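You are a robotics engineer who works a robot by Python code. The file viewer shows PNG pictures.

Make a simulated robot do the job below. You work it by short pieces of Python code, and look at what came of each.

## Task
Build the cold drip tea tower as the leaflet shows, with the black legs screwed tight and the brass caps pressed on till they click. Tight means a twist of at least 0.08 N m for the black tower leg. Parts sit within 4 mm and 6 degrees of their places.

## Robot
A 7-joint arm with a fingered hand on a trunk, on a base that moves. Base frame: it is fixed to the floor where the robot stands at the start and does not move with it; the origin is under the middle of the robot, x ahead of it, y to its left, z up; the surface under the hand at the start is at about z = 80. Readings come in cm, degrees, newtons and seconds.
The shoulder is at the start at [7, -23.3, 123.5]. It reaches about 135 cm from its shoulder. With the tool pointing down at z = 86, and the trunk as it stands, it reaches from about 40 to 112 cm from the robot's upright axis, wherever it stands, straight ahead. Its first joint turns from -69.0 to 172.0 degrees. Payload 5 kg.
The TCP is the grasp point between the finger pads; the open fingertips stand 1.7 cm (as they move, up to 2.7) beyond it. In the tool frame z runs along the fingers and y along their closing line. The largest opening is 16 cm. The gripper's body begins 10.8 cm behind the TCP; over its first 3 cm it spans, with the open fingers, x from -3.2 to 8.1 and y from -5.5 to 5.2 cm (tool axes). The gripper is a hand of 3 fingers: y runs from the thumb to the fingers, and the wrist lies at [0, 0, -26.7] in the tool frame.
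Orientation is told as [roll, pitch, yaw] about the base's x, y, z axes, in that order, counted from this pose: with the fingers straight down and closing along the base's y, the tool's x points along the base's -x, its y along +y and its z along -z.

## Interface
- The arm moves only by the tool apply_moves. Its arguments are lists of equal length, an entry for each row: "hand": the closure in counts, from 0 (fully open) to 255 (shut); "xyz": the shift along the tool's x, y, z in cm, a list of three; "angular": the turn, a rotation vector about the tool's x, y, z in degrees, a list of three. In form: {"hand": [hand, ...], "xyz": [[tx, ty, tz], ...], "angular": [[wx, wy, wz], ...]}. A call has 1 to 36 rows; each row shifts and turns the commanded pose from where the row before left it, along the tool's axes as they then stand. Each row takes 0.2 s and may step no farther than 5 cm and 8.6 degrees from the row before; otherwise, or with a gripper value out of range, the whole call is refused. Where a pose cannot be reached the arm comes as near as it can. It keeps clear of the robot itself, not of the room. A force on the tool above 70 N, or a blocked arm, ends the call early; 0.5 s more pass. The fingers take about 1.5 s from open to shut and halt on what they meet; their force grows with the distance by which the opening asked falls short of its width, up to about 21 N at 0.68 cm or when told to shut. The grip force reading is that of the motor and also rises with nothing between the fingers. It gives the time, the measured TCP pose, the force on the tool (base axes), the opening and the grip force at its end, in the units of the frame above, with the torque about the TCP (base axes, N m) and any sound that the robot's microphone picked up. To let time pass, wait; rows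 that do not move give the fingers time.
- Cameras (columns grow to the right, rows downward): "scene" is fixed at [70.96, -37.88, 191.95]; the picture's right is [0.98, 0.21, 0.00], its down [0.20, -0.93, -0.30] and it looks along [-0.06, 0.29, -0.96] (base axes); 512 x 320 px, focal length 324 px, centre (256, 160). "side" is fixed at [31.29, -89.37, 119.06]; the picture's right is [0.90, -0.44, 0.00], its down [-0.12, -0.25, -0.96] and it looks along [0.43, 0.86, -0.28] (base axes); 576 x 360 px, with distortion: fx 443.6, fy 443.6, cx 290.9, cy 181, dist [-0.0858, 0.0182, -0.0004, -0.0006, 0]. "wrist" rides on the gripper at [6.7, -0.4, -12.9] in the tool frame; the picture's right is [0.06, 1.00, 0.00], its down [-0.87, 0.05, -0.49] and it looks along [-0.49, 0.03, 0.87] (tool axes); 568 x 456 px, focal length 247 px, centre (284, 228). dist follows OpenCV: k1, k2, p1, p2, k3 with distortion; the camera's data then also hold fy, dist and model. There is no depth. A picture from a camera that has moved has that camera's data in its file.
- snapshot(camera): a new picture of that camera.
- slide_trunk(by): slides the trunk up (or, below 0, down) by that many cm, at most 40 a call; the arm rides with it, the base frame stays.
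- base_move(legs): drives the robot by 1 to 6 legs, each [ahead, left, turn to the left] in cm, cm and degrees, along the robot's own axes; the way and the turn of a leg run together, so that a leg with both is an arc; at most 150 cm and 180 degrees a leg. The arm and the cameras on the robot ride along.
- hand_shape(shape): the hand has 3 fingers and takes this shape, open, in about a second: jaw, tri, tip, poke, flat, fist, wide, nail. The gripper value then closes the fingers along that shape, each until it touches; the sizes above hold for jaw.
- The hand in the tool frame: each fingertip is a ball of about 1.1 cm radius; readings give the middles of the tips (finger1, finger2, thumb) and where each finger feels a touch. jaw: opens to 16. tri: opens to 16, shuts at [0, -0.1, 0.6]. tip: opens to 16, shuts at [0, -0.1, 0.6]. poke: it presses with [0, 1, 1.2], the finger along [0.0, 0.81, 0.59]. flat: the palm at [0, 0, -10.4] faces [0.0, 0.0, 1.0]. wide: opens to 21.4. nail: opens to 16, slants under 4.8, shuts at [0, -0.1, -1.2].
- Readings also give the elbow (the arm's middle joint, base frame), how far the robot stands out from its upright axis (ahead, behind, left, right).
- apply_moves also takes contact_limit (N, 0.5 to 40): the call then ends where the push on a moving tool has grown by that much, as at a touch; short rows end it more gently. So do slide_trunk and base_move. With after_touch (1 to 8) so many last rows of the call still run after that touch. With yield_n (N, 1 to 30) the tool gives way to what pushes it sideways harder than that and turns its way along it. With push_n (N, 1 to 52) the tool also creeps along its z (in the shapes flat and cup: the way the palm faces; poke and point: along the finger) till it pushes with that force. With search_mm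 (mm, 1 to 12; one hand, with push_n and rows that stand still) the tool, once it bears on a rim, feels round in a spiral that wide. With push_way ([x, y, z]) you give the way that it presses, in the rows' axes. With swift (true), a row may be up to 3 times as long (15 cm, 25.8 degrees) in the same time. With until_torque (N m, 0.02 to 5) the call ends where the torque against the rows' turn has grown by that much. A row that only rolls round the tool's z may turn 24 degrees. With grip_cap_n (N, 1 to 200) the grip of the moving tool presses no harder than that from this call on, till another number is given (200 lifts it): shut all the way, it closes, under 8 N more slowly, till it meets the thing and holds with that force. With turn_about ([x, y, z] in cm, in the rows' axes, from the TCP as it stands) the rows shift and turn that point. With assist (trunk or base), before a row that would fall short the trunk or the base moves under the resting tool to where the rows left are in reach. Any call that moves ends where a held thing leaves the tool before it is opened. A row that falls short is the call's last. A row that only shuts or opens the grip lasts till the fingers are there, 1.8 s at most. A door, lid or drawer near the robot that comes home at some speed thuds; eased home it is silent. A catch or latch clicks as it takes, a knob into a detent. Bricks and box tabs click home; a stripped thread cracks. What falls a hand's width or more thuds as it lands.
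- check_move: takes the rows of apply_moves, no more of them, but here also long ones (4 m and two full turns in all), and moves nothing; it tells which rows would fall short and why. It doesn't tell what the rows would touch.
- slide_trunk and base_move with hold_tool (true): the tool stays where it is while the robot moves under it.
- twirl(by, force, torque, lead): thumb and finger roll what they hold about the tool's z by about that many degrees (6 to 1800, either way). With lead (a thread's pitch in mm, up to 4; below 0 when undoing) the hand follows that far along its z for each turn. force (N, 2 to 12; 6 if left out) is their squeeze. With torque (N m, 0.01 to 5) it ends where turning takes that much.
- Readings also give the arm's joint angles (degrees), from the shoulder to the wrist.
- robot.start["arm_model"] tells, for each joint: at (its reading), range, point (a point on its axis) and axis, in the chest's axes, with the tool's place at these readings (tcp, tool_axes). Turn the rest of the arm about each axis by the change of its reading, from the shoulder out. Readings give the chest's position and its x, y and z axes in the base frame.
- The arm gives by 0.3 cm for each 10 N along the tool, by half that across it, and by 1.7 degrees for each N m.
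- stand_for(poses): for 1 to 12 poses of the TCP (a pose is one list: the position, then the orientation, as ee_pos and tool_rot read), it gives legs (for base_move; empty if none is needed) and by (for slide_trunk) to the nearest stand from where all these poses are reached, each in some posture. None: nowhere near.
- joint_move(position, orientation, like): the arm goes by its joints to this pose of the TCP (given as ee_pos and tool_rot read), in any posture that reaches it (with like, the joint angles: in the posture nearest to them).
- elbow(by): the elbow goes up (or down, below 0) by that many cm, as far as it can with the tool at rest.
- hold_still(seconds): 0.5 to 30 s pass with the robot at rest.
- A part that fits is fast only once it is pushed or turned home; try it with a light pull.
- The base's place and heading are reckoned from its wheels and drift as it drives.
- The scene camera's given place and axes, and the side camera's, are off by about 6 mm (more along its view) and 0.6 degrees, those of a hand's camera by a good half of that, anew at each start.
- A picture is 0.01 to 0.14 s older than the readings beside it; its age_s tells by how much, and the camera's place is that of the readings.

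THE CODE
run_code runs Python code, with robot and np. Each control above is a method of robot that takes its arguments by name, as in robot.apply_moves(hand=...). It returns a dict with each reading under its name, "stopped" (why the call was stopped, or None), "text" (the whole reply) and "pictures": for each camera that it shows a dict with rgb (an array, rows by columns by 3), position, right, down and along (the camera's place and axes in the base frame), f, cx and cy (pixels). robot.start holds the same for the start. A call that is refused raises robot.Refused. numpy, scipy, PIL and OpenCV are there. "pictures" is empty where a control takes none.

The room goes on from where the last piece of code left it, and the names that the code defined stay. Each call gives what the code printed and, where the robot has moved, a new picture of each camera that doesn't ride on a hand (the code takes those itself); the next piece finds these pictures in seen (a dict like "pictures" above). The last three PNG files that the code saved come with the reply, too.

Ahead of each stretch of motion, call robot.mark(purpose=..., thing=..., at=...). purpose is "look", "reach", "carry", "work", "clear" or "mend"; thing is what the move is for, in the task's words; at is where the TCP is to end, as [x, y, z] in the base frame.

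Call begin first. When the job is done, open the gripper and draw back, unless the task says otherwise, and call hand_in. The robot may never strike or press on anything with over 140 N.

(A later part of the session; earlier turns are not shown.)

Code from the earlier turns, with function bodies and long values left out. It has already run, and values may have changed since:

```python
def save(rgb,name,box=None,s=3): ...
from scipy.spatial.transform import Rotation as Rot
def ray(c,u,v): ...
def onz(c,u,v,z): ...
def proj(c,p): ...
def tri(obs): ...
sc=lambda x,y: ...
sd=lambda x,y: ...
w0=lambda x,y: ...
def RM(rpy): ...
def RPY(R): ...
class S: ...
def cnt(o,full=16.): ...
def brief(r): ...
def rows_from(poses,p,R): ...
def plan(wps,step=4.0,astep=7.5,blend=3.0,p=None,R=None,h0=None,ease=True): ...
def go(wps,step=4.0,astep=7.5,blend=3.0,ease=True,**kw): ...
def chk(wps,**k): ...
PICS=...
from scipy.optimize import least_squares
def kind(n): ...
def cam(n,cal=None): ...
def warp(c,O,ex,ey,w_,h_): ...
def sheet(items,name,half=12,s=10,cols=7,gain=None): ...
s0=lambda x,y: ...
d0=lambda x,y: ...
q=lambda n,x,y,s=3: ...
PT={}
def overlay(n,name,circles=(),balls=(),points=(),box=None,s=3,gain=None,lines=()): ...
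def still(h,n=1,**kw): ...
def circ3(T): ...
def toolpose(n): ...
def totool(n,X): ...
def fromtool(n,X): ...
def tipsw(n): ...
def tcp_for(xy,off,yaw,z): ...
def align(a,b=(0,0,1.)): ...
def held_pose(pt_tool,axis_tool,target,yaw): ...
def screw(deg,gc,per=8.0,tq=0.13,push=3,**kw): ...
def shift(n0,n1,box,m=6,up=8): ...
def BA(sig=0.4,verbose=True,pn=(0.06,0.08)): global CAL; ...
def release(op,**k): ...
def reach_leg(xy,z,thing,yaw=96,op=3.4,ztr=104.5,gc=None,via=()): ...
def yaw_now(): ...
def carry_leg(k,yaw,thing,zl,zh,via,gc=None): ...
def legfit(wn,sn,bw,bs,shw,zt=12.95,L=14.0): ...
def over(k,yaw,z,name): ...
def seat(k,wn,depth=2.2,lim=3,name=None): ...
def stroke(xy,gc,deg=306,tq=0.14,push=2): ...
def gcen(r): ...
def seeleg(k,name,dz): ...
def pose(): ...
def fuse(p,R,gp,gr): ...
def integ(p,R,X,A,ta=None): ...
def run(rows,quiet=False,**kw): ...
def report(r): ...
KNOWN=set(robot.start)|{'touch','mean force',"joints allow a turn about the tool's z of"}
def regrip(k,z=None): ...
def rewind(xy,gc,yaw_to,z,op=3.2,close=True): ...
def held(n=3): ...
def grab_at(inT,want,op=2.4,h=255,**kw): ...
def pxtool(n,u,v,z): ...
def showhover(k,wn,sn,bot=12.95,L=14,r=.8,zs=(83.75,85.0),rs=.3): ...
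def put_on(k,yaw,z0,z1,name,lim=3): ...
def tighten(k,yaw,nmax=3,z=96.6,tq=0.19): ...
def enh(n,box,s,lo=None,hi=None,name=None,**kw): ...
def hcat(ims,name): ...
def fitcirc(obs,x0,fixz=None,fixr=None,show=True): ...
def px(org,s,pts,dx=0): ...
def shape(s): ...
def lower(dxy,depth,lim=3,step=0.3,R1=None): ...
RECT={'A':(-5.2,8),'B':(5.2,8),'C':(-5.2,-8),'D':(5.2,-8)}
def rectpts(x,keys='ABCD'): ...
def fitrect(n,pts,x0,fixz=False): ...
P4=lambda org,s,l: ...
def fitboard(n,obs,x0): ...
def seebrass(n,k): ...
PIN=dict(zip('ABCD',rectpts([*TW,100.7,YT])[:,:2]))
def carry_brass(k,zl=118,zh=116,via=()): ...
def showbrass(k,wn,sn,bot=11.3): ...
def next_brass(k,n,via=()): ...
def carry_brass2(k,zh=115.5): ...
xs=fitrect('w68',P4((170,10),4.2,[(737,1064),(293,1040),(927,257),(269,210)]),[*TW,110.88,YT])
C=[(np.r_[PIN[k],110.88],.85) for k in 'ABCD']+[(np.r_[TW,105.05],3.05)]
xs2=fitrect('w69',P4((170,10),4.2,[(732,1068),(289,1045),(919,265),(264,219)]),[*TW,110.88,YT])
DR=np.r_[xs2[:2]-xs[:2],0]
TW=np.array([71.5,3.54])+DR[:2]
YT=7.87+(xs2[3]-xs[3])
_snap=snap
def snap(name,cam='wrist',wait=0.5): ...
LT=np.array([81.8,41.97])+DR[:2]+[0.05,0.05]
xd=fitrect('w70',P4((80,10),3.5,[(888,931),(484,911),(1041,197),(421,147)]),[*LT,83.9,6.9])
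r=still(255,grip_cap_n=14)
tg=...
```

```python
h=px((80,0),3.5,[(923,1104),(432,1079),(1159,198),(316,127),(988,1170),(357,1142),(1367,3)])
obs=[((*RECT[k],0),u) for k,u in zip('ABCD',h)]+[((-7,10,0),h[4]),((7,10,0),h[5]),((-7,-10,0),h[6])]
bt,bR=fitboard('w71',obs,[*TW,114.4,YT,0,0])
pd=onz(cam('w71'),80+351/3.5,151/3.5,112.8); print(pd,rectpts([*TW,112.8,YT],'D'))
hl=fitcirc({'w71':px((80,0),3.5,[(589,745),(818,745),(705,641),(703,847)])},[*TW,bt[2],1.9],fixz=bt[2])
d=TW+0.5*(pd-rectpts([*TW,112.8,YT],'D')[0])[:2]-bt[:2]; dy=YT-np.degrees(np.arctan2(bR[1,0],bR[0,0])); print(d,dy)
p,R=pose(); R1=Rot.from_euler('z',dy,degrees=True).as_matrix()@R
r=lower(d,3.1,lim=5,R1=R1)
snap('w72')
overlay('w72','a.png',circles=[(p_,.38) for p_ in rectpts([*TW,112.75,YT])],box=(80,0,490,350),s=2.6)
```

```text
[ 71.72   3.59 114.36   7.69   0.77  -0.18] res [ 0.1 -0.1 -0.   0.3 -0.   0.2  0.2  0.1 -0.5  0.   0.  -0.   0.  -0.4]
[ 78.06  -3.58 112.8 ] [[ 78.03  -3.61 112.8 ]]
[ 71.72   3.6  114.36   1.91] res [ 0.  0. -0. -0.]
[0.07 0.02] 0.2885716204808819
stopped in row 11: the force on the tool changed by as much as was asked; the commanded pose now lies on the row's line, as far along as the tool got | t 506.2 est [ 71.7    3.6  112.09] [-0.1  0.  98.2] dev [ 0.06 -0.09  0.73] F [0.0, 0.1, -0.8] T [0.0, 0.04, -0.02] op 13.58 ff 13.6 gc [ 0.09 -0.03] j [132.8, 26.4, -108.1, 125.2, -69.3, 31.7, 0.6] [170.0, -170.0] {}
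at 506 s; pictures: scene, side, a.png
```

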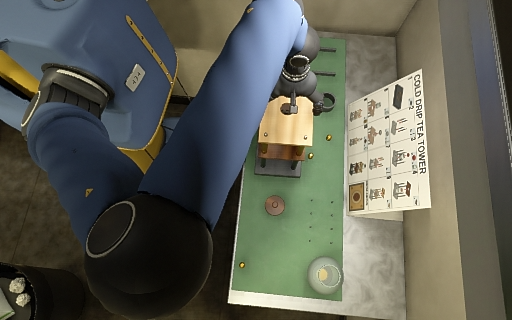

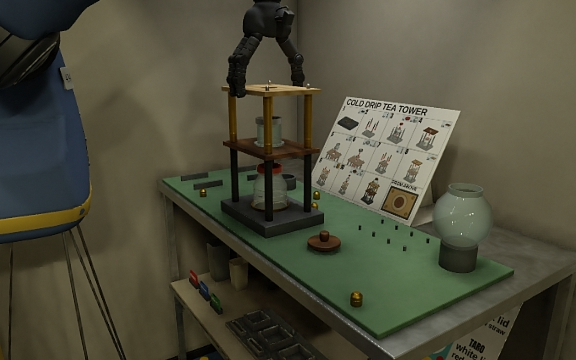

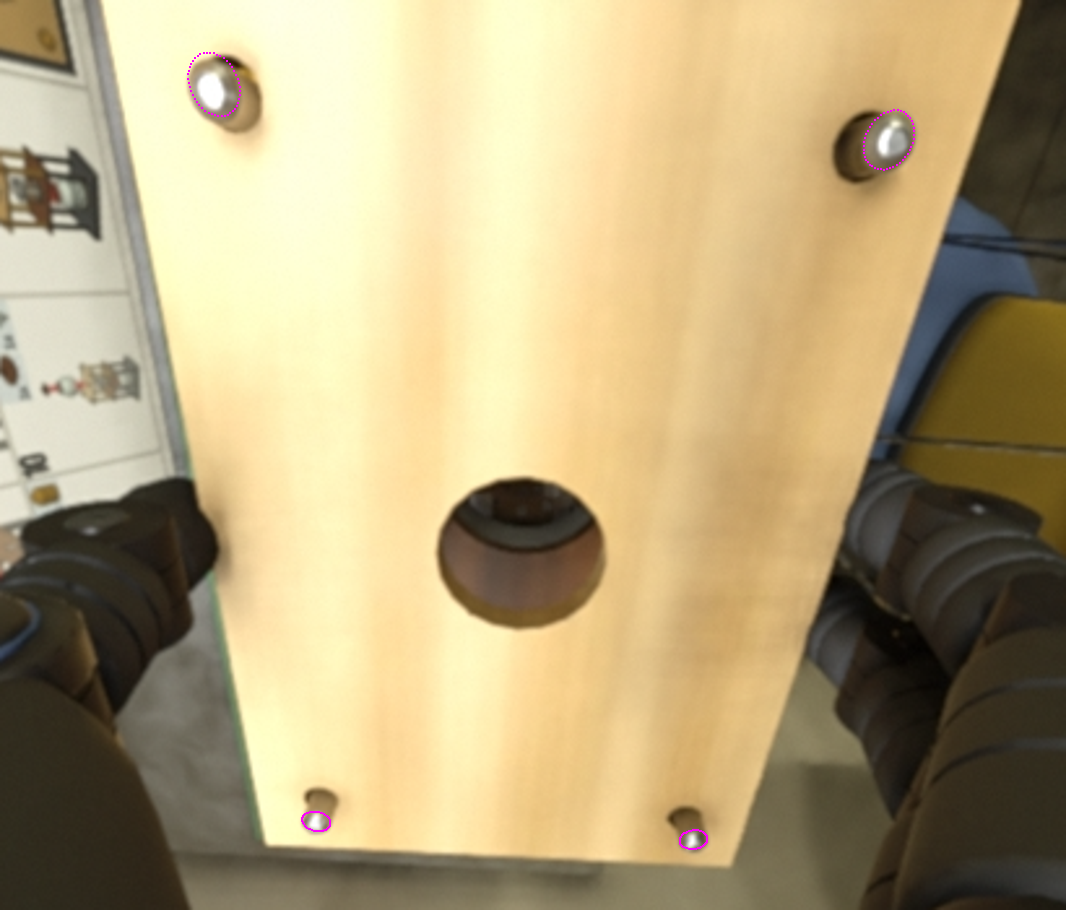

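```python
snap('side72','side',0)
c4,e=tri([(cam('scene0'),220+88/4,20+980/4),(cam('side0'),150+826/4,80+877/4)]); print(c4,e)
C=[(np.r_[c4[:2],81.1],.9),(np.r_[c4[:2],82.6],.9),(np.r_[c4[:2],83.3],.45)]
c3=PT['cap3'][:2]; C3=[(np.r_[c3,81.1],.9),(np.r_[c3,82.6],.9),(np.r_[c3,83.3],.45)]
c2=PT['cap2'][:2]; C2=[(np.r_[c2,81.1],.9),(np.r_[c2,82.6],.9),(np.r_[c2,83.3],.45)]
hcat([enh('side0',(345,286,369,312),22,circles=C),enh('w29',(318,264,358,306),14,circles=C3),enh('w29',(242,320,278,360),14,circles=C2)],'a.png')
```

```text
[ 67.81 -38.57  81.95] [0.02, 0.02]
at 506 s; pictures: a.png
```

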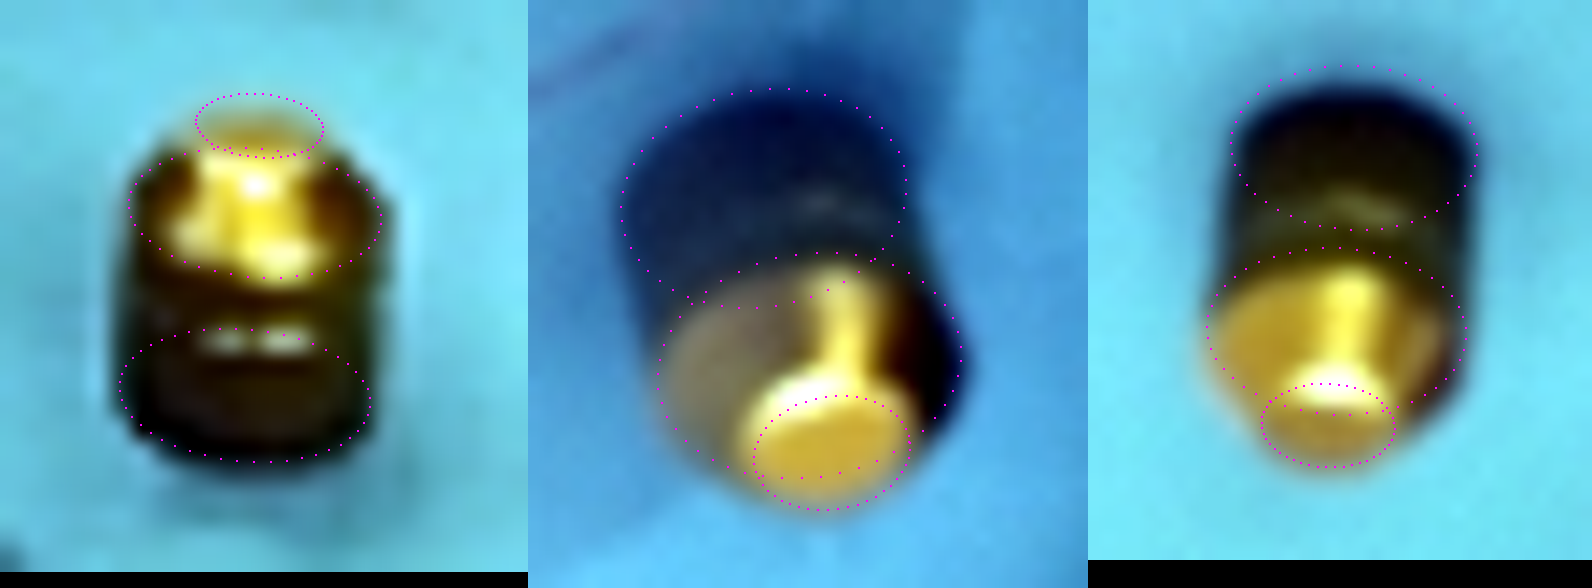

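```python
AM=robot.start['arm_model']; AT=np.array(AM['at']); JP=np.array(AM['point']); JA=np.array(AM['axis']); JA/=np.linalg.norm(JA,axis=1)[:,None]; RG=np.array(AM['range'])
def fk(qd,chest=None):
    cp,cA=chest or (np.array(S.last['chest position']),np.array(S.last['chest axes']).T)
    R=np.eye(3);t=np.zeros(3);pts=[];axs=[]
    for i in range(7):
        pts.append(R@JP[i]+t); axs.append(R@JA[i])
        Ri=Rot.from_rotvec(JA[i]*np.radians(qd[i]-AT[i])).as_matrix(); t=R@(JP[i]-Ri@JP[i])+t; R=R@Ri
    tcp=R@np.array(AM['tcp'])+t; TA=R@np.array(AM['tool_axes']).T
    return cp+cA@tcp,cA@TA,np.array(pts)@cA.T+cp,np.array(axs)@cA.T
q0=np.array(S.last['joint angles']); p_,R_,pts,_=fk(q0); print(p_,RPY(R_),S.last['ee_pos'],pts[3],S.last['elbow'])
def ik(p,R,q0,chest=None,w=0.02):
    def f(q):
        a,B,_,_=fk(q,chest); return np.r_[a-p,np.degrees(Rot.from_matrix(R.T@B).as_rotvec())*.5,w*(q-q0)]
    s=least_squares(f,np.clip(q0,RG[:,0]+.1,RG[:,1]-.1),bounds=(RG[:,0],RG[:,1])); return s.x,np.abs(s.fun[:6]).max()
def towerdist(X,ztop=114.2):
    c,s=np.cos(np.radians(YT)),np.sin(np.radians(YT)); X=np.atleast_2d(X); d=X[:,:2]-TW
    L=np.c_[np.abs(d@[c,s])-7,np.abs(d@[-s,c])-10,X[:,2]-ztop]; return np.linalg.norm(np.maximum(L,0),axis=1)
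def clear(p,R,q0,chest=None):
    q,e=ik(np.array(p,float),R,q0,chest); a,B,pts,ax=fk(q,chest)
    seg=lambda u,v:towerdist(np.linspace(u,v,40)).min().round(1)
    return q,dict(err=round(e,2),q=q.round(0),elbow=pts[3].round(0),j5=pts[4].round(0),fore=seg(pts[3],pts[4]),link=seg(pts[4],pts[5]),hand=seg(pts[5],a-B[:,2]*10))
CAP={1:PT['cap1'][:2]+DR[:2],2:PT['cap2'][:2]+DR[:2],3:PT['cap3'][:2]+DR[:2],4:c4[:2]+DR[:2]}
def tilt(yaw,deg,az): 
    a=np.array([-np.sin(np.radians(az)),np.cos(np.radians(az)),0]); return Rot.from_rotvec(a*np.radians(deg)).as_matrix()@RM([0,0,yaw])
for lab,p,R in [('light',[82,42,84],RM([0,0,97])),('1',[*CAP[1],83.1],RM([0,0,98])),('2',[*CAP[2],83.1],RM([0,0,98])),('3',[*CAP[3],83.1],RM([0,0,188])),('3t',[*CAP[3],83.1],tilt(188,8,8)),('4',[*CAP[4],83.1],RM([0,0,98]))]:
    print(lab,clear(p,R,q0)[1])
up=(np.array(S.last['chest position'])+[0,0,15],np.array(S.last['chest axes']).T)
for lab,p,R in [('1',[*CAP[1],83.1],RM([0,0,98])),('2',[*CAP[2],83.1],RM([0,0,98])),('3t',[*CAP[3],83.1],tilt(188,8,8))]:
    print('up',lab,clear(p,R,q0,up)[1])
print([ (l['joint angles'],l['elbow']) for l in S.log[-5:-3]])
hcat([overlay('side27',None,box=(260,0,350,170),s=5,gain=.6),overlay('side57',None,box=(330,0,430,200),s=4.25,gain=.6),overlay('side41',None,box=(230,0,330,170),s=5,gain=.6)],'a.png')
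```

```text
[ 71.2    3.68 112.45] [-0.46  0.05 97.96] [71.74, 3.54, 112.09] [ 60.88 -37.95 157.82] [61.33, -37.5, 157.69]
light {'err': np.float64(0.04), 'q': array([ 108.,  -17., -118.,   80.,  -60.,   22.,    2.]), 'elbow': array([ 73.,   3., 138.]), 'j5': array([ 78.,  41., 119.]), 'fore': np.float64(16.5), 'link': np.float64(27.3), 'hand': np.float64(27.8)}
1 {'err': np.float64(0.03), 'q': array([ 108.,   -5., -112.,  119.,  -61.,    5.,   23.]), 'elbow': array([ 75.,  -8., 139.]), 'j5': array([ 61.,  26., 119.]), 'fore': np.float64(11.2), 'link': np.float64(14.3), 'hand': np.float64(14.4)}
2 {'err': np.float64(0.02), 'q': array([ 109.,   12., -123.,  100.,  -59.,   13.,  -12.]), 'elbow': array([ 75., -25., 139.]), 'j5': array([ 86.,  11., 119.]), 'fore': np.float64(9.7), 'link': np.float64(9.4), 'hand': np.float64(10.7)}
3 {'err': np.float64(0.08), 'q': array([ 116.,   17., -133.,  112.,  -50.,   11.,  -98.]), 'elbow': array([ 72., -30., 145.]), 'j5': array([ 81.,   3., 119.]), 'fore': np.float64(5.4), 'link': np.float64(3.3), 'hand': np.float64(4.3)}
3t {'err': np.float64(0.08), 'q': array([ 116.,   14., -135.,  107.,  -49.,   22., -101.]), 'elbow': array([ 73., -27., 145.]), 'j5': array([ 85.,   3., 119.]), 'fore': np.float64(7.2), 'link': np.float64(6.6), 'hand': np.float64(5.7)}
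4 {'err': np.float64(0.05), 'q': array([ 121.,   72., -134.,  128.,  -73.,   -1.,  -46.]), 'elbow': array([ 41., -69., 132.]), 'j5': array([ 68., -39., 119.]), 'fore': np.float64(31.7), 'link': np.float64(31.2), 'hand': np.float64(31.2)}
up 1 {'err': np.float64(0.04), 'q': array([  95.,   -7., -121.,  112.,  -58.,   -6.,   18.]), 'elbow': array([ 77.,  -6., 142.]), 'j5': array([ 62.,  27., 119.]), 'fore': np.float64(12.2), 'link': np.float64(14.4), 'hand': np.float64(14.4)}
up 2 {'err': np.float64(0.03), 'q': array([  98.,    9., -128.,   94.,  -53.,    6.,  -14.]), 'elbow': array([ 78., -22., 144.]), 'j5': array([ 88.,  11., 119.]), 'fore': np.float64(11.0), 'link': np.float64(10.2), 'hand': np.float64(10.7)}
up 3t {'err': np.float64(0.08), 'q': array([ 106.,   10., -141.,  101.,  -42.,   15., -101.]), 'elbow': array([ 76., -23., 151.]), 'j5': array([ 86.,   3., 119.]), 'fore': np.float64(8.3), 'link': np.float64(7.4), 'hand': np.float64(5.7)}
[([111.9, -16.3, -116.6, 82.0, -60.1, 25.1, 3.1], [71.8, 3.08, 141.87]), ([108.6, -17.1, -118.4, 81.1, -58.9, 22.2, 3.0], [72.77, 3.78, 138.9])]
at 506 s; pictures: a.png
```

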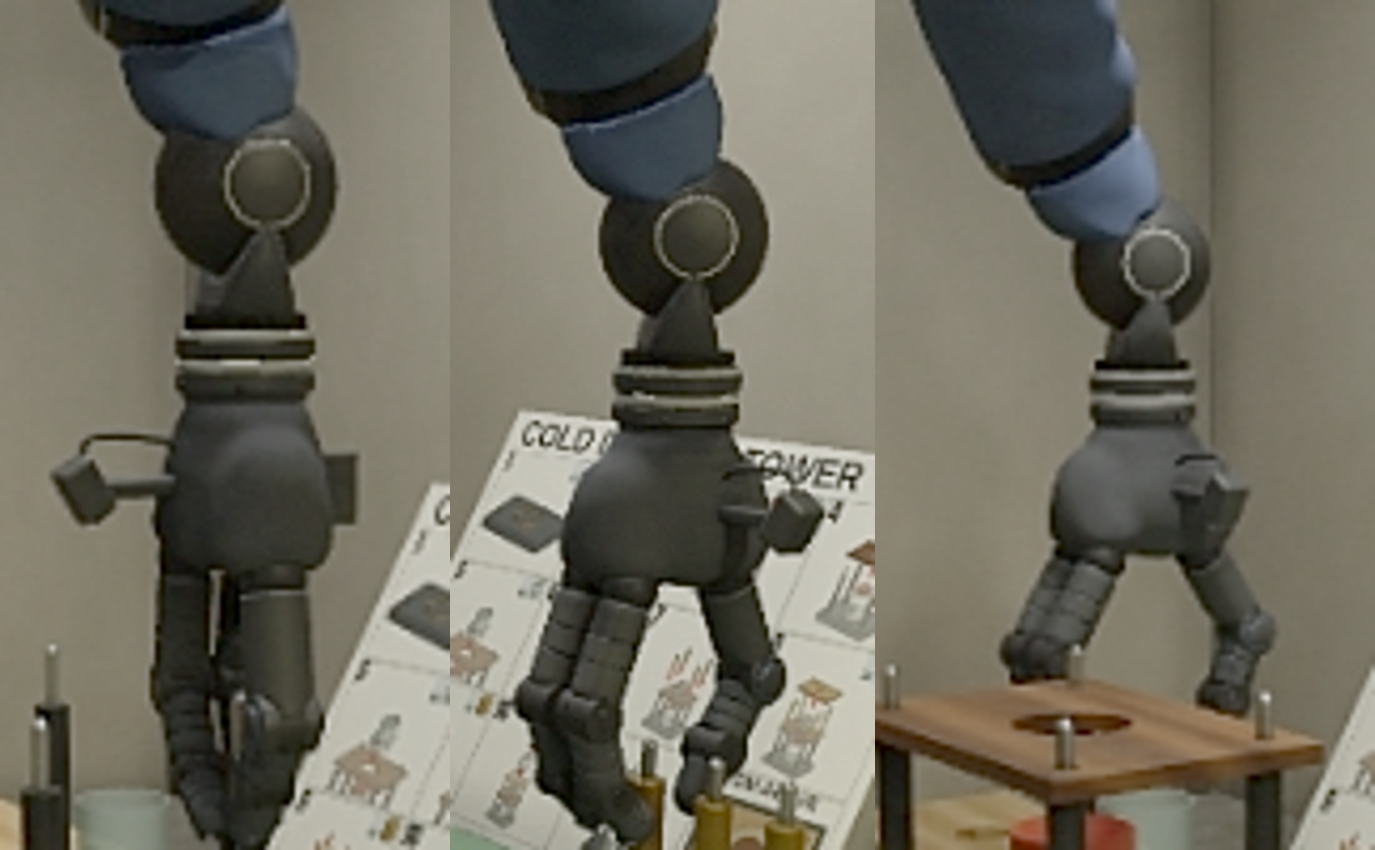

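```python
GK=np.array([0.0,0.25,0.5]); yw=98
p,R=pose(); robot.mark(purpose='clear',thing='light shelf',at=[p[0],p[1],116.5])
release(15.6)
tg=tcp_for(CAP[1],GK,yw,86.5)
robot.mark(purpose='reach',thing='brass cap',at=[*tg[:2].round(1),83.1])
go([(np.r_[p[:2],117],R,cnt(15.6)),(np.r_[tg[:2]+[1,-1],116.5],[0,0,yw],cnt(7)),(np.r_[tg[:2],105],None,cnt(3.6)),(tg,None,None)],step=3.8,blend=2.5)
def capC(xy,z0=81.1): return [(np.r_[xy,z0],.95),(np.r_[xy,z0+1.55],.95),(np.r_[xy,z0+2.2],.5)]
snap('w73'); snap('side73','side',0)
hcat([overlay('w73',None,circles=capC(CAP[1]),box=(255,155,315,215),s=12),overlay('side73',None,box=(212,70,332,130),s=9,gain=.6,circles=[(p_,.85) for p_ in rectpts([*TW,110.88,YT])])],'a.png')
```

```text
None | t 511.2 est [61.68 26.89 86.48] [ 0. -0. 98.] dev [-0.2   0.13 -0.07] F [0.2, -0.1, -0.4] T [0.0, -0.05, 0.05] op 3.58 ff 0.2 gc None j [113.3, -4.8, -111.8, 120.5, -58.4, 8.6, 25.2] [150.0, -200.0] {}
at 511 s; pictures: scene, side, a.png
```

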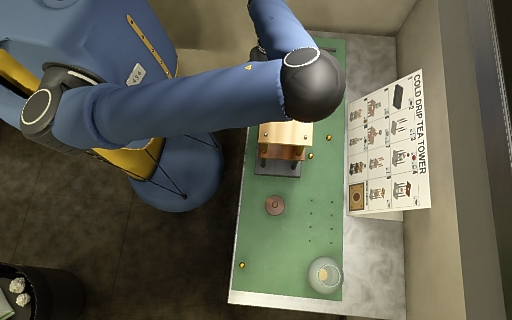

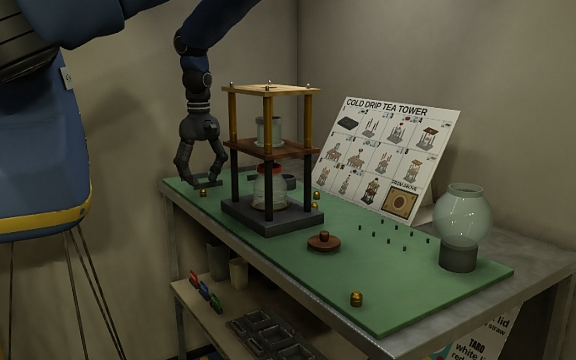

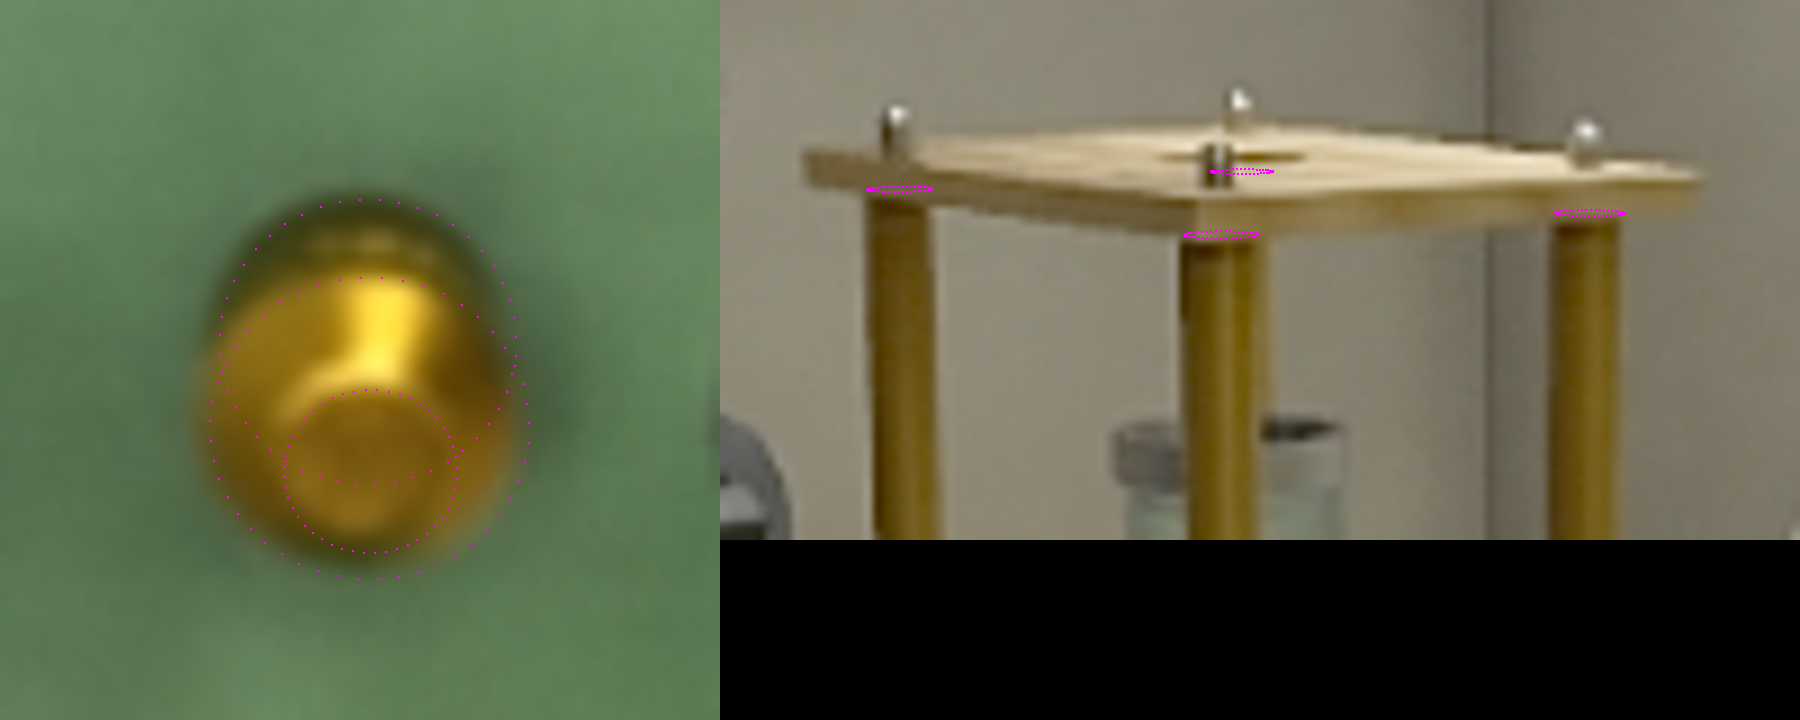

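```python
def pick_cap(xy,R=None,cap=14,zt=82.7):
    p,R_=pose(); R=R_ if R is None else R
    pt=lambda z:np.r_[xy,z-0.55]-R@np.r_[GK[:2],0.55]
    h=cnt(2.3)
    go([(pt(83.7),R,h)],step=1.3,quiet=True)
    p,R_=pose(); zs=np.arange(83.45,zt-.01,-0.2)
    X,A=rows_from([(pt(z),R) for z in zs],p,R_); X.append([0,0,-0.06]); A.append([0,0,0])
    r=run(dict(hand=[h]*len(X),xyz=X,angular=A),contact_limit=1.8,after_touch=1)
    r=still(255,grip_cap_n=cap); print(r['fingertips'],r.get('touch')); return r
CAP[1]=onz(cam('w73'),255+358/12,155+423/12,82.65)[:2]; print(CAP[1])
r=pick_cap(CAP[1])
snap('w74'); print(totool('w74',[*CAP[1],81.1]))
overlay('w74','a.png',circles=capC(CAP[1]),box=(245,170,325,250),s=8)
```

```text
[61.57 26.77]
stopped in row 5: the force on the tool changed by as much as was asked; the commanded pose now lies on the row's line, as far along as the tool got | t 513.9 est [61.83 26.78 82.95] [ 0.  0. 98.] dev [ 0.04 -0.09  0.04] F [0.3, -0.7, 0.9] T [0.0, 0.03, 0.0] op 2.22 ff 0.0 gc None j [110.7, -5.4, -114.0, 119.7, -57.9, 5.7, 24.3] [150.0, -200.0] {}
None | t 515.0 est [61.83 26.78 82.95] [ 0.  0. 98.] dev [ 0.03 -0.07  0.  ] F [0.16, -0.22, 0.1] T [0.0, -0.04, 0.0] op 0.62 ff 9.9 gc [-0.15  0.27] j [110.6, -5.4, -114.0, 119.7, -57.9, 5.7, 24.3] [150.0, -200.0] {}
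[[1.56, 1.21, 0.65], [-1.53, 1.42, 0.61], [-0.01, -1.53, 0.45]] [[0.64, 0.8, 0.55], [-0.78, 0.99, 0.6], [-0.03, -0.67, 0.43]]
[-0.02  0.27  1.9 ]
at 515 s; pictures: scene, side, a.png
```

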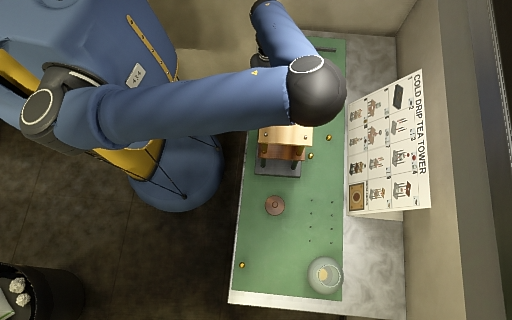

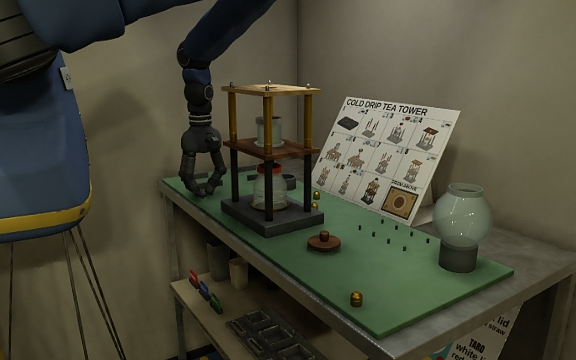

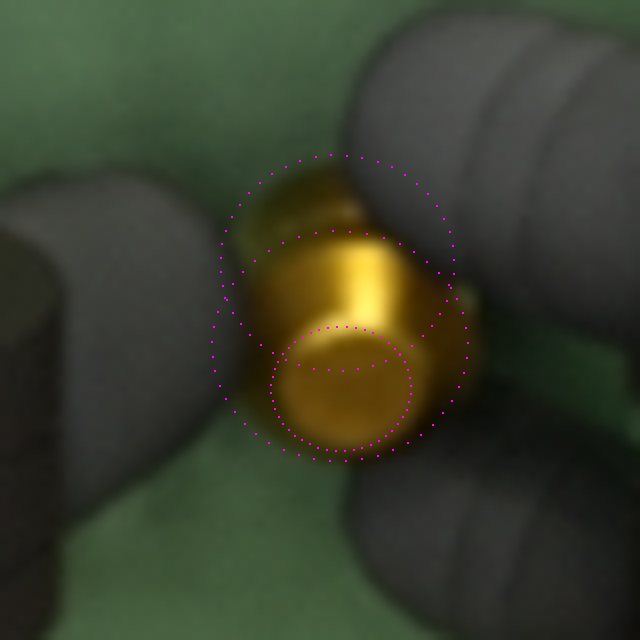

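```python
PIN=dict(zip('ABCD',rectpts([*TW,112.8,YT])[:,:2])); ZS=111.8
S.cap=np.array([-0.05,0.34,1.87]); S.cR=np.eye(3)
def cap_pose(xy,z,yaw):
    R=RM([0,0,yaw])@S.cR; return np.r_[xy,z]-R@S.cap,R
def showcap(k,n):
    snap(n); b=fromtool(n,S.cap); print('cap bottom',b)
    overlay(n,'a.png',circles=capC(b[:2],b[2])+[(np.r_[PIN[k],112.75],.38),(np.r_[PIN[k],ZS],.46)],box=(250,150,325,240),s=10,gain=.8)
p,R=pose(); tg,R1=cap_pose(PIN['A'],116.8,yw)
robot.mark(purpose='carry',thing='brass cap',at=[*tg[:2].round(1),113.7])
go([(np.r_[p[:2],116],R),(np.r_[0.5*(p[:2]+tg[:2]),119],R1),(tg,R1)],step=3.8,blend=3)
showcap('A','w75')
```

```text
None | t 518.5 est [ 65.87  10.77 118.69] [ 0. -0. 98.] dev [ 0.06 -0.08  0.06] F [0.2, -0.2, -0.8] T [-0.02, 0.01, 0.04] op 0.65 ff 14.3 gc [-0.13  0.45] j [136.2, 20.9, -99.3, 124.4, -70.1, 39.5, 9.1] [160.0, -180.0] {}
cap bottom [ 65.53  10.78 116.8 ]
at 519 s; pictures: scene, side, a.png
```

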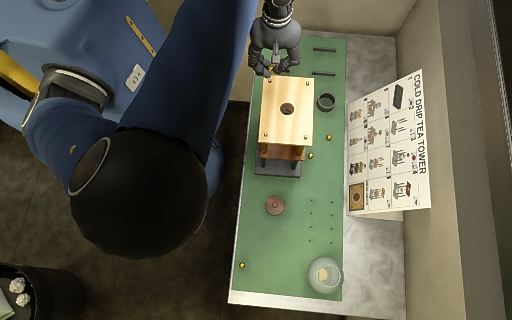

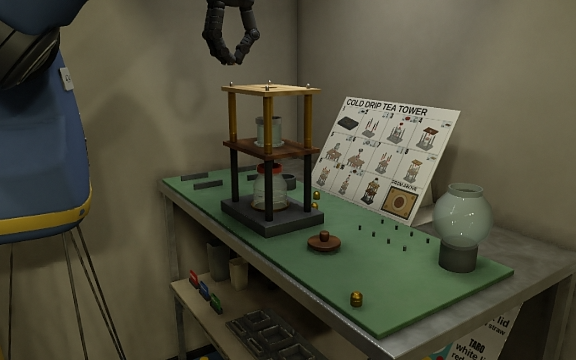

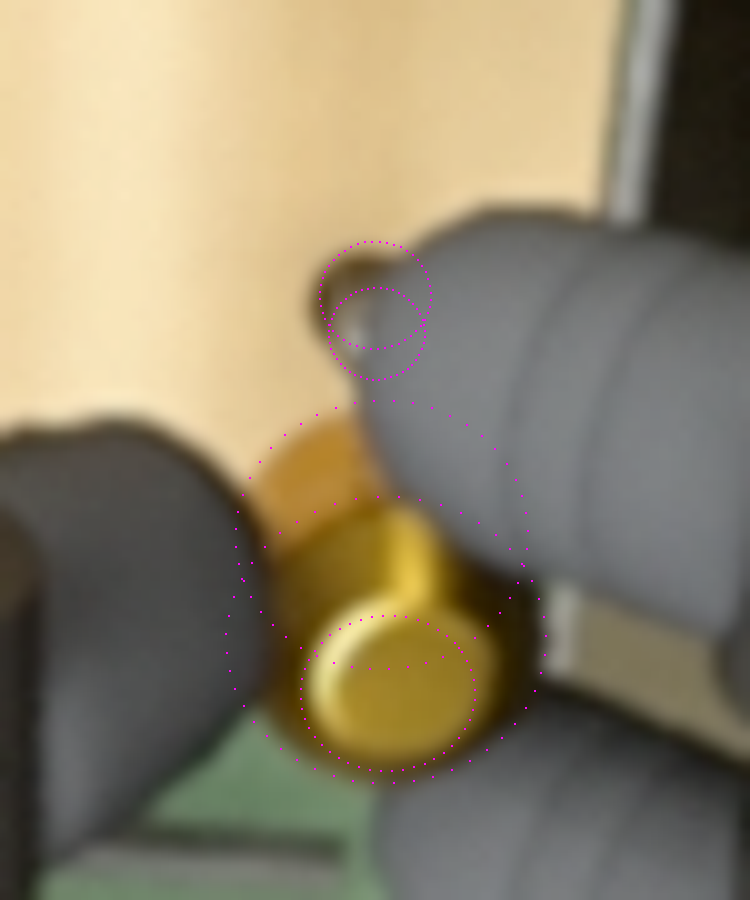

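```python
def cap_down(n,dT,lim=4):
    p,R=pose(); d=R@np.r_[dT,0]; d[2]=0; b=fromtool(n,S.cap)
    go([(p+d-[0,0,b[2]-113.5],R)],step=1.2,quiet=True); print('dev',S.dev)
    r=lower(-S.dev[:2]*0.3,2.0,lim=lim,step=0.25); p,R=pose(); print('cap bottom',p+R@S.cap); print([l for l in r['text'].splitlines() if l.split(':')[0] not in KNOWN]); return r
S.cap=np.array([-0.1,0.42,1.87])
r=cap_down('w75',[-0.03,-0.17])
snap('w76'); snap('side76','side',0); b=fromtool('w76',S.cap)
hcat([overlay('w76',None,circles=capC(b[:2],b[2]),box=(250,170,325,240),s=8,gain=.8),overlay('side76',None,box=(212,66,252,102),s=16,gain=.5,circles=capC(b[:2],b[2]))],'a.png')
```

```text
dev [ 0.21 -0.06  0.05]
stopped in row 9: the force on the tool changed by as much as was asked; the commanded pose now lies on the row's line, as far along as the tool got | t 521.9 est [ 66.04  10.8  113.84] [ 0.1 -0.  98. ] dev [-0.01 -0.09  0.45] F [-0.7, 0.5, 0.8] T [0.0, 0.06, 0.0] op 0.68 ff 14.2 gc [-0.08  0.43] j [132.7, 20.3, -100.8, 126.8, -68.4, 34.4, 11.4] [160.0, -180.0] {'heard': 'snap'}
cap bottom [ 65.61  10.84 111.97]
['heard: snap', "stopped in row 9: the force on the tool changed by as much as was asked; the commanded pose now lies on the row's line, as far along as the tool got"]
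at 522 s; pictures: scene, side, a.png
```

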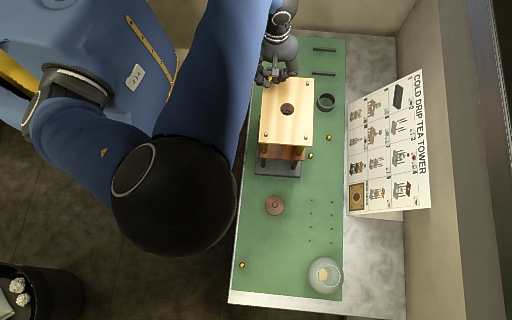

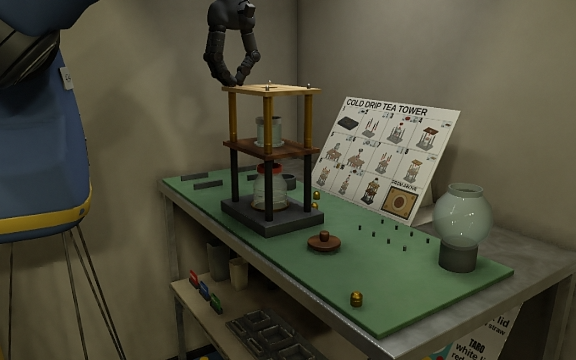

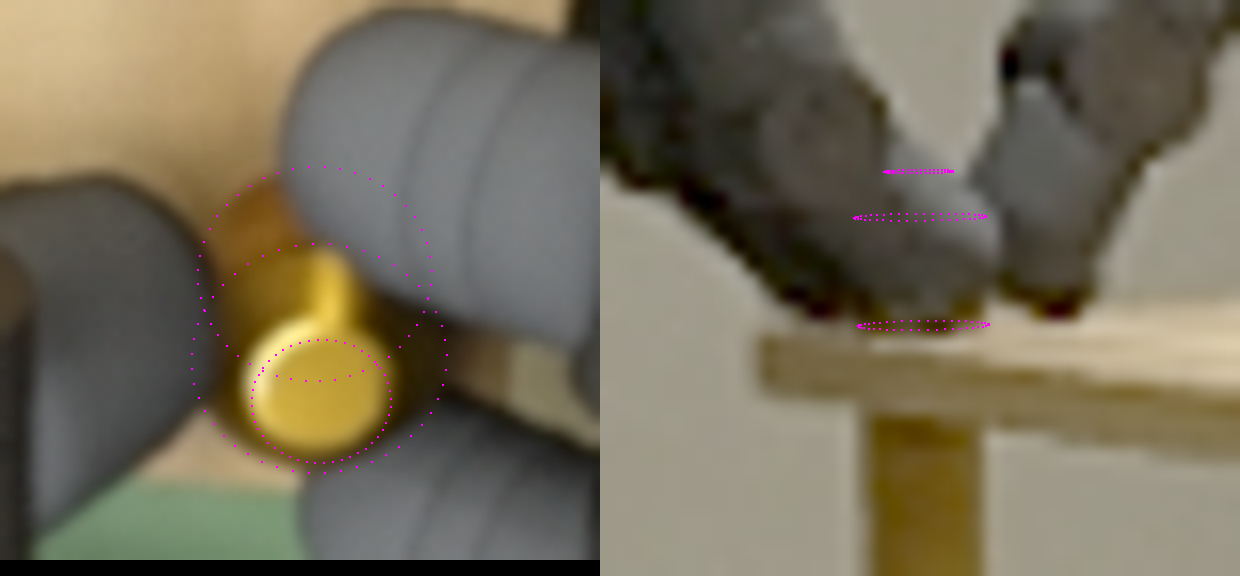

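```python
def press(N=9,n=5):
    p,R=pose(); robot.mark(purpose='work',thing='brass cap',at=p.round(1).tolist())
    r=run(dict(hand=[255]*n,xyz=[[0,0,0]]*n,angular=[[0,0,0]]*n),push_n=N,push_way=(R.T@[0,0,-1.]).round(4).tolist()); print(r['fingertips'],r.get('touch')); return r
r=press()
snap('side77','side',0)
hcat([overlay('side76',None,box=(212,66,252,102),s=16,gain=.5),overlay('side77',None,box=(212,66,252,102),s=16,gain=.5)],'a.png')
```

```text
None | t 523.1 est [ 66.06  10.75 113.9 ] [ 0.1 -0.  98. ] dev [ 0.07 -0.06  0.07] F [-0.73, 0.33, 7.41] T [-0.01, 0.01, -0.01] op 0.74 ff 13.8 gc [-0.08  0.27] j [132.5, 20.2, -100.9, 126.7, -68.4, 34.1, 11.4] [160.0, -180.0] {}
[[1.47, 1.07, 0.56], [-1.53, 1.42, 0.61], [-0.09, -1.34, 0.36]] [[0.85, 0.83, 0.62], [-0.88, 1.0, 0.59], [-0.08, -0.81, 0.81]]
at 523 s; pictures: scene, side, a.png
```

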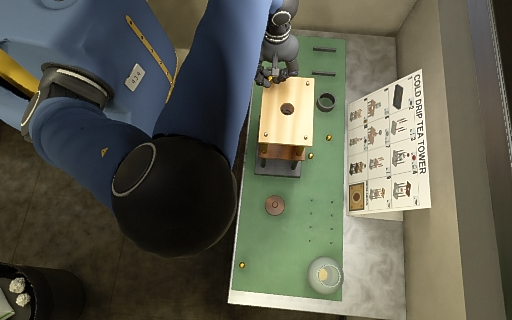

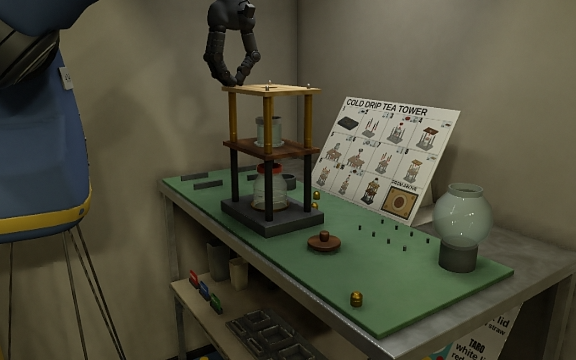

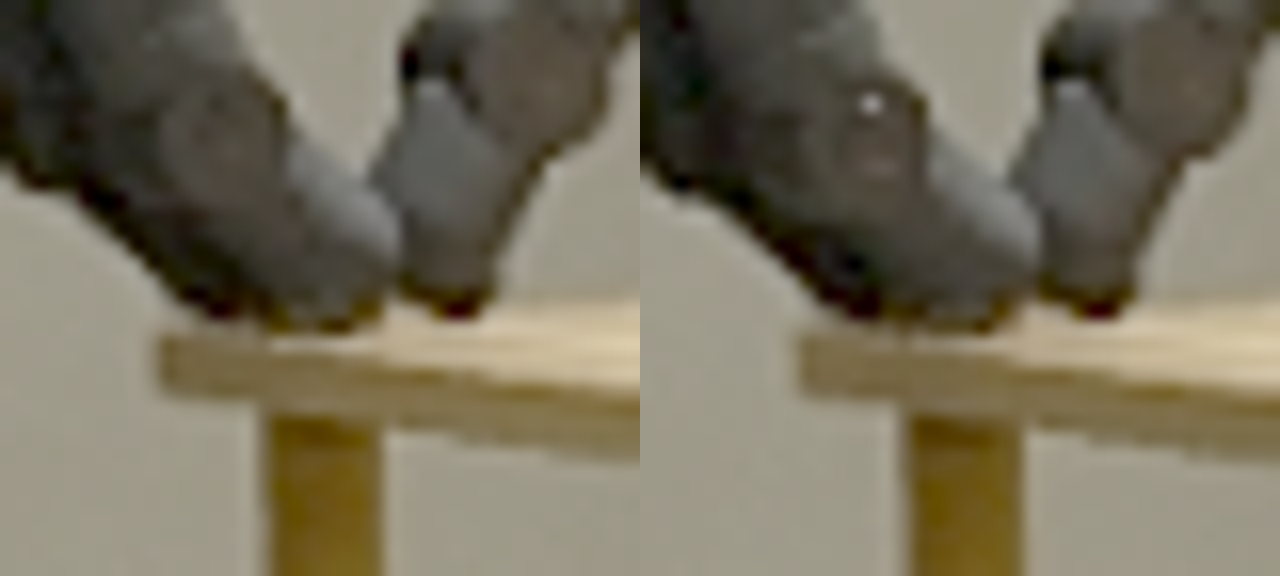

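```python
def leave_cap():
    p,R=pose(); F=S.last.get('mean force',S.last['force'])[2]; S.est=(p-[0,0,0.03*max(F,0)],R); p,R=pose()
    robot.mark(purpose='clear',thing='brass cap',at=[p[0],p[1],117.5])
    X,A=rows_from([(p+[0,0,0.03*max(F,0)+0.03],R)],p,R)
    run(dict(hand=[255,cnt(3.4)],xyz=X+[[0,0,0]],angular=A+[[0,0,0]]),quiet=True)
leave_cap(); p,R=pose()
tg=tcp_for(CAP[2],GK,yw,86.5)
robot.mark(purpose='reach',thing='brass cap',at=[*tg[:2].round(1),83.0])
go([(np.r_[p[:2],118],R,cnt(3.4)),(np.r_[tg[:2]+[0.5,0],118],[0,0,yw],cnt(3.4)),(np.r_[tg[:2],100],None),(tg,None,None)],step=3.8,blend=3)
snap('w78'); snap('side78','side',0)
hcat([overlay('w78',None,circles=capC(CAP[2]),box=(255,155,315,215),s=10),overlay('side78',None,box=(212,66,252,102),s=16,gain=.5,circles=capC(PIN['A'],ZS))],'a.png')
```

```text
None | t 528.6 est [88.94 10.85 86.46] [ 0.  0. 98.] dev [ 0.07  0.19 -0.13] F [0.6, 0.7, 0.0] T [0.01, 0.0, 0.02] op 3.38 ff 0.1 gc None j [112.2, 11.9, -122.8, 101.1, -58.9, 16.0, -10.7] [190.0, -170.0] {}
at 529 s; pictures: scene, side, a.png
```

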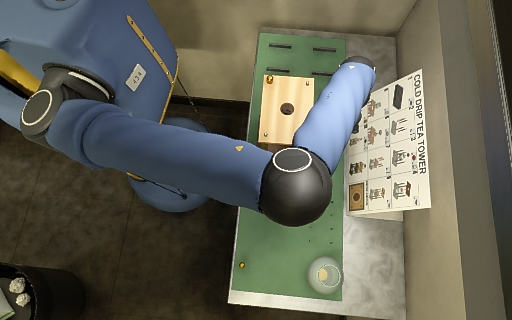

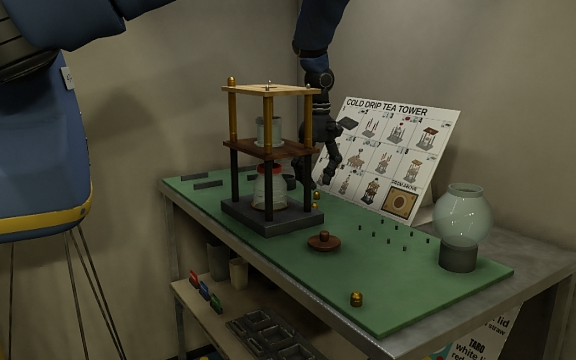

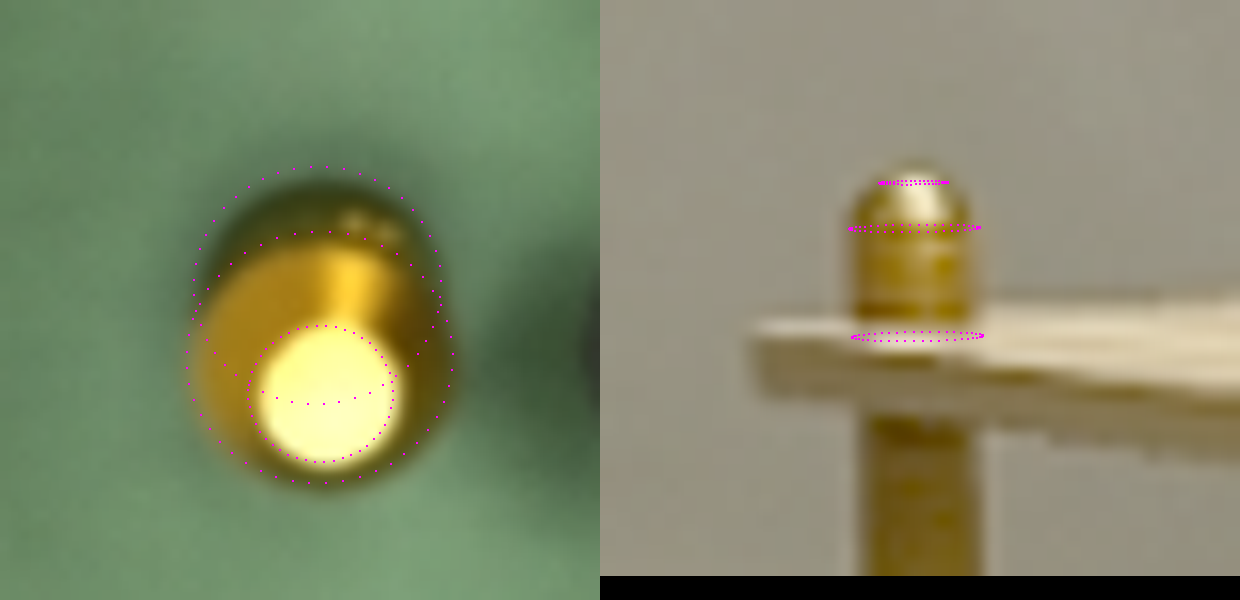

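```python
print(onz(cam('w78'),287.7,191.7,82.65), CAP, PIN)
print(pose())
```

```text
[88.61 10.79 82.65] {1: array([61.57, 26.77]), 2: array([88.67, 10.75]), 3: array([83.35,  2.56]), 4: array([ 68.08, -38.52])} {'A': array([65.51, 10.79]), 'B': array([75.81, 12.24]), 'C': array([67.73, -5.05]), 'D': array([78.03, -3.61])}
(array([88.93, 10.9 , 86.41]), array([[ 0.14, -0.99, -0.  ],
       [-0.99, -0.14, -0.  ],
       [-0.  ,  0.  , -1.  ]]))
at 529 s; pictures: none, as the robot has not moved
```

```python
CAP[2]=np.array([88.63,10.78])
robot.mark(purpose='reach',thing='brass cap',at=[88.9,10.8,82.9])
r=pick_cap(CAP[2]); print(r['text'][:900])
```

```text
stopped in row 5: the force on the tool changed by as much as was asked; the commanded pose now lies on the row's line, as far along as the tool got | t 531.2 est [88.88 10.83 82.97] [ 0.1 -0.  98. ] dev [-0.01  0.06  0.06] F [-0.3, -0.2, 0.0] T [0.05, 0.02, 0.01] op 2.34 ff 0.0 gc [ 0.01 -0.06] j [109.7, 11.7, -123.5, 100.5, -58.1, 13.7, -11.0] [190.0, -170.0] {}
None | t 531.9 est [88.88 10.83 82.97] [ 0.1 -0.  98. ] dev [0.04 0.07 0.03] F [-0.34, -0.36, 1.59] T [-0.01, 0.06, 0.04] op 0.91 ff 0.0 gc [-0.45  0.51] j [109.7, 11.7, -123.5, 100.4, -58.1, 13.8, -11.1] [190.0, -170.0] {}
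[[1.49, 1.46, 0.72], [-1.53, 1.6, 0.69], [0.03, -1.72, 0.47]] [[0.77, 0.78, 0.75], [-1.4, 1.31, 1.71], [-0.06, -0.68, 0.56]]
clock: 531.9
ee_pos: [88.92, 10.9, 83.0]
tool_rot: [0.1, 0.0, 98.1]
force: [-1.1, 0.1, 2.5]
mean force: [-0.34, -0.36, 1.59]
ft_torque: [-0.01, 0.06, 0.04]
opening: 0.91
finger_force: 0.0
shape: jaw
fingertips: [[1.49, 1.46, 0.72], [-1.53, 1.6, 0.69], [0.03, -1.72, 0.47]]
touch: [[0.77, 0.78, 0.75], [-1.4, 1.31, 1.71], [-0.06, -0.68, 0.56]]
joint angles: [109.7, 11.7, -123.5, 100.4, -58.1, 13.8, -11.1]
elbow: [75.17, -23.92, 140.4]
joints allow a turn about the tool's z of: [190.0, -170.0]
trunk travel left (down, up): [-62.4, 31.6]
robot x, y, heading: [14.95, 7.22, -0.1]
stands out: [81.3, 28.0, 28.0, 40.4]
chest position: [15.7, 7.2, 123.39]
chest axes: [[1.0, 0.0004, -0.0049], [-0.0003, 1.0, 0.0021], [0.0049, -0.0021, 1.0]]
at 532 s; pictures: scene, side
```

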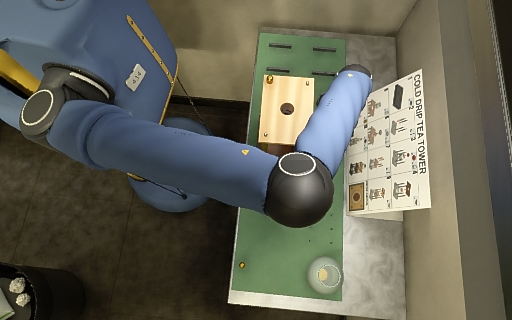

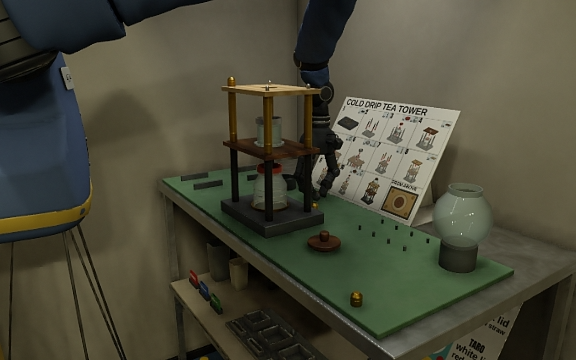

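```python
snap('w79'); b=fromtool('w79',S.cap); print(b, S.cap, S.cR)
overlay('w79','a.png',circles=capC(CAP[2]),box=(240,140,340,250),s=8,gain=.9)
print(list(PICS.keys())[-12:])
```

```text
[88.46 10.9  81.12] [-0.1   0.42  1.87] [[1. 0. 0.]
 [0. 1. 0.]
 [0. 0. 1.]]
['w72', 'side72', 'w73', 'side73', 'w74', 'w75', 'w76', 'side76', 'side77', 'w78', 'side78', 'w79']
at 532 s; pictures: a.png
```

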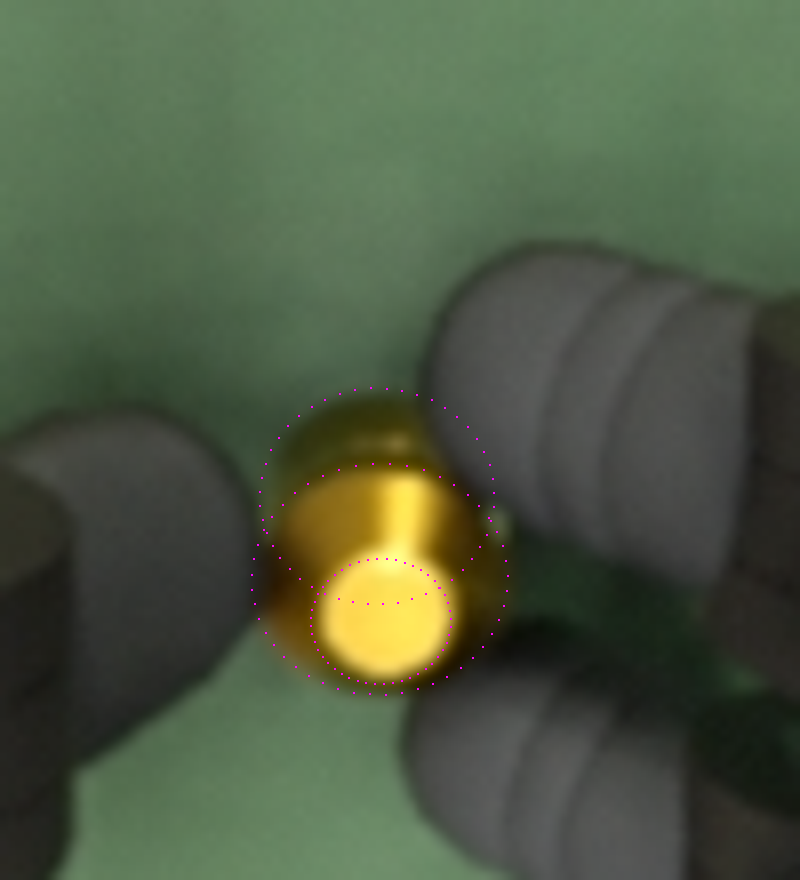

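```python
r=run(dict(hand=[255]*3,xyz=[[0,0,-0.08],[0,0,0],[0,0,0]],angular=[[0,0,0]]*3)); print(r['fingertips'],r.get('touch'),r['finger_force'],r['opening'])
snap('w80'); overlay('w80','a.png',circles=capC(CAP[2]),box=(240,140,340,250),s=8,gain=.9)
```

```text
None | t 532.9 est [88.89 10.87 83.12] [ 0.1  0.  98.1] dev [0.01 0.03 0.16] F [0.12, -0.17, -0.2] T [-0.02, 0.01, 0.05] op 0.8 ff 14.2 gc [0.05 0.29] j [109.8, 11.7, -123.5, 100.4, -58.1, 13.7, -11.0] [190.0, -170.0] {}
[[1.5, 1.33, 0.59], [-1.5, 1.24, 0.5], [-0.03, -1.52, 0.37]] [[0.85, 0.8, 0.54], [-0.75, 0.79, 0.62], [0.0, -0.65, 0.48]] 14.2 0.8
at 533 s; pictures: scene, side, a.png
```

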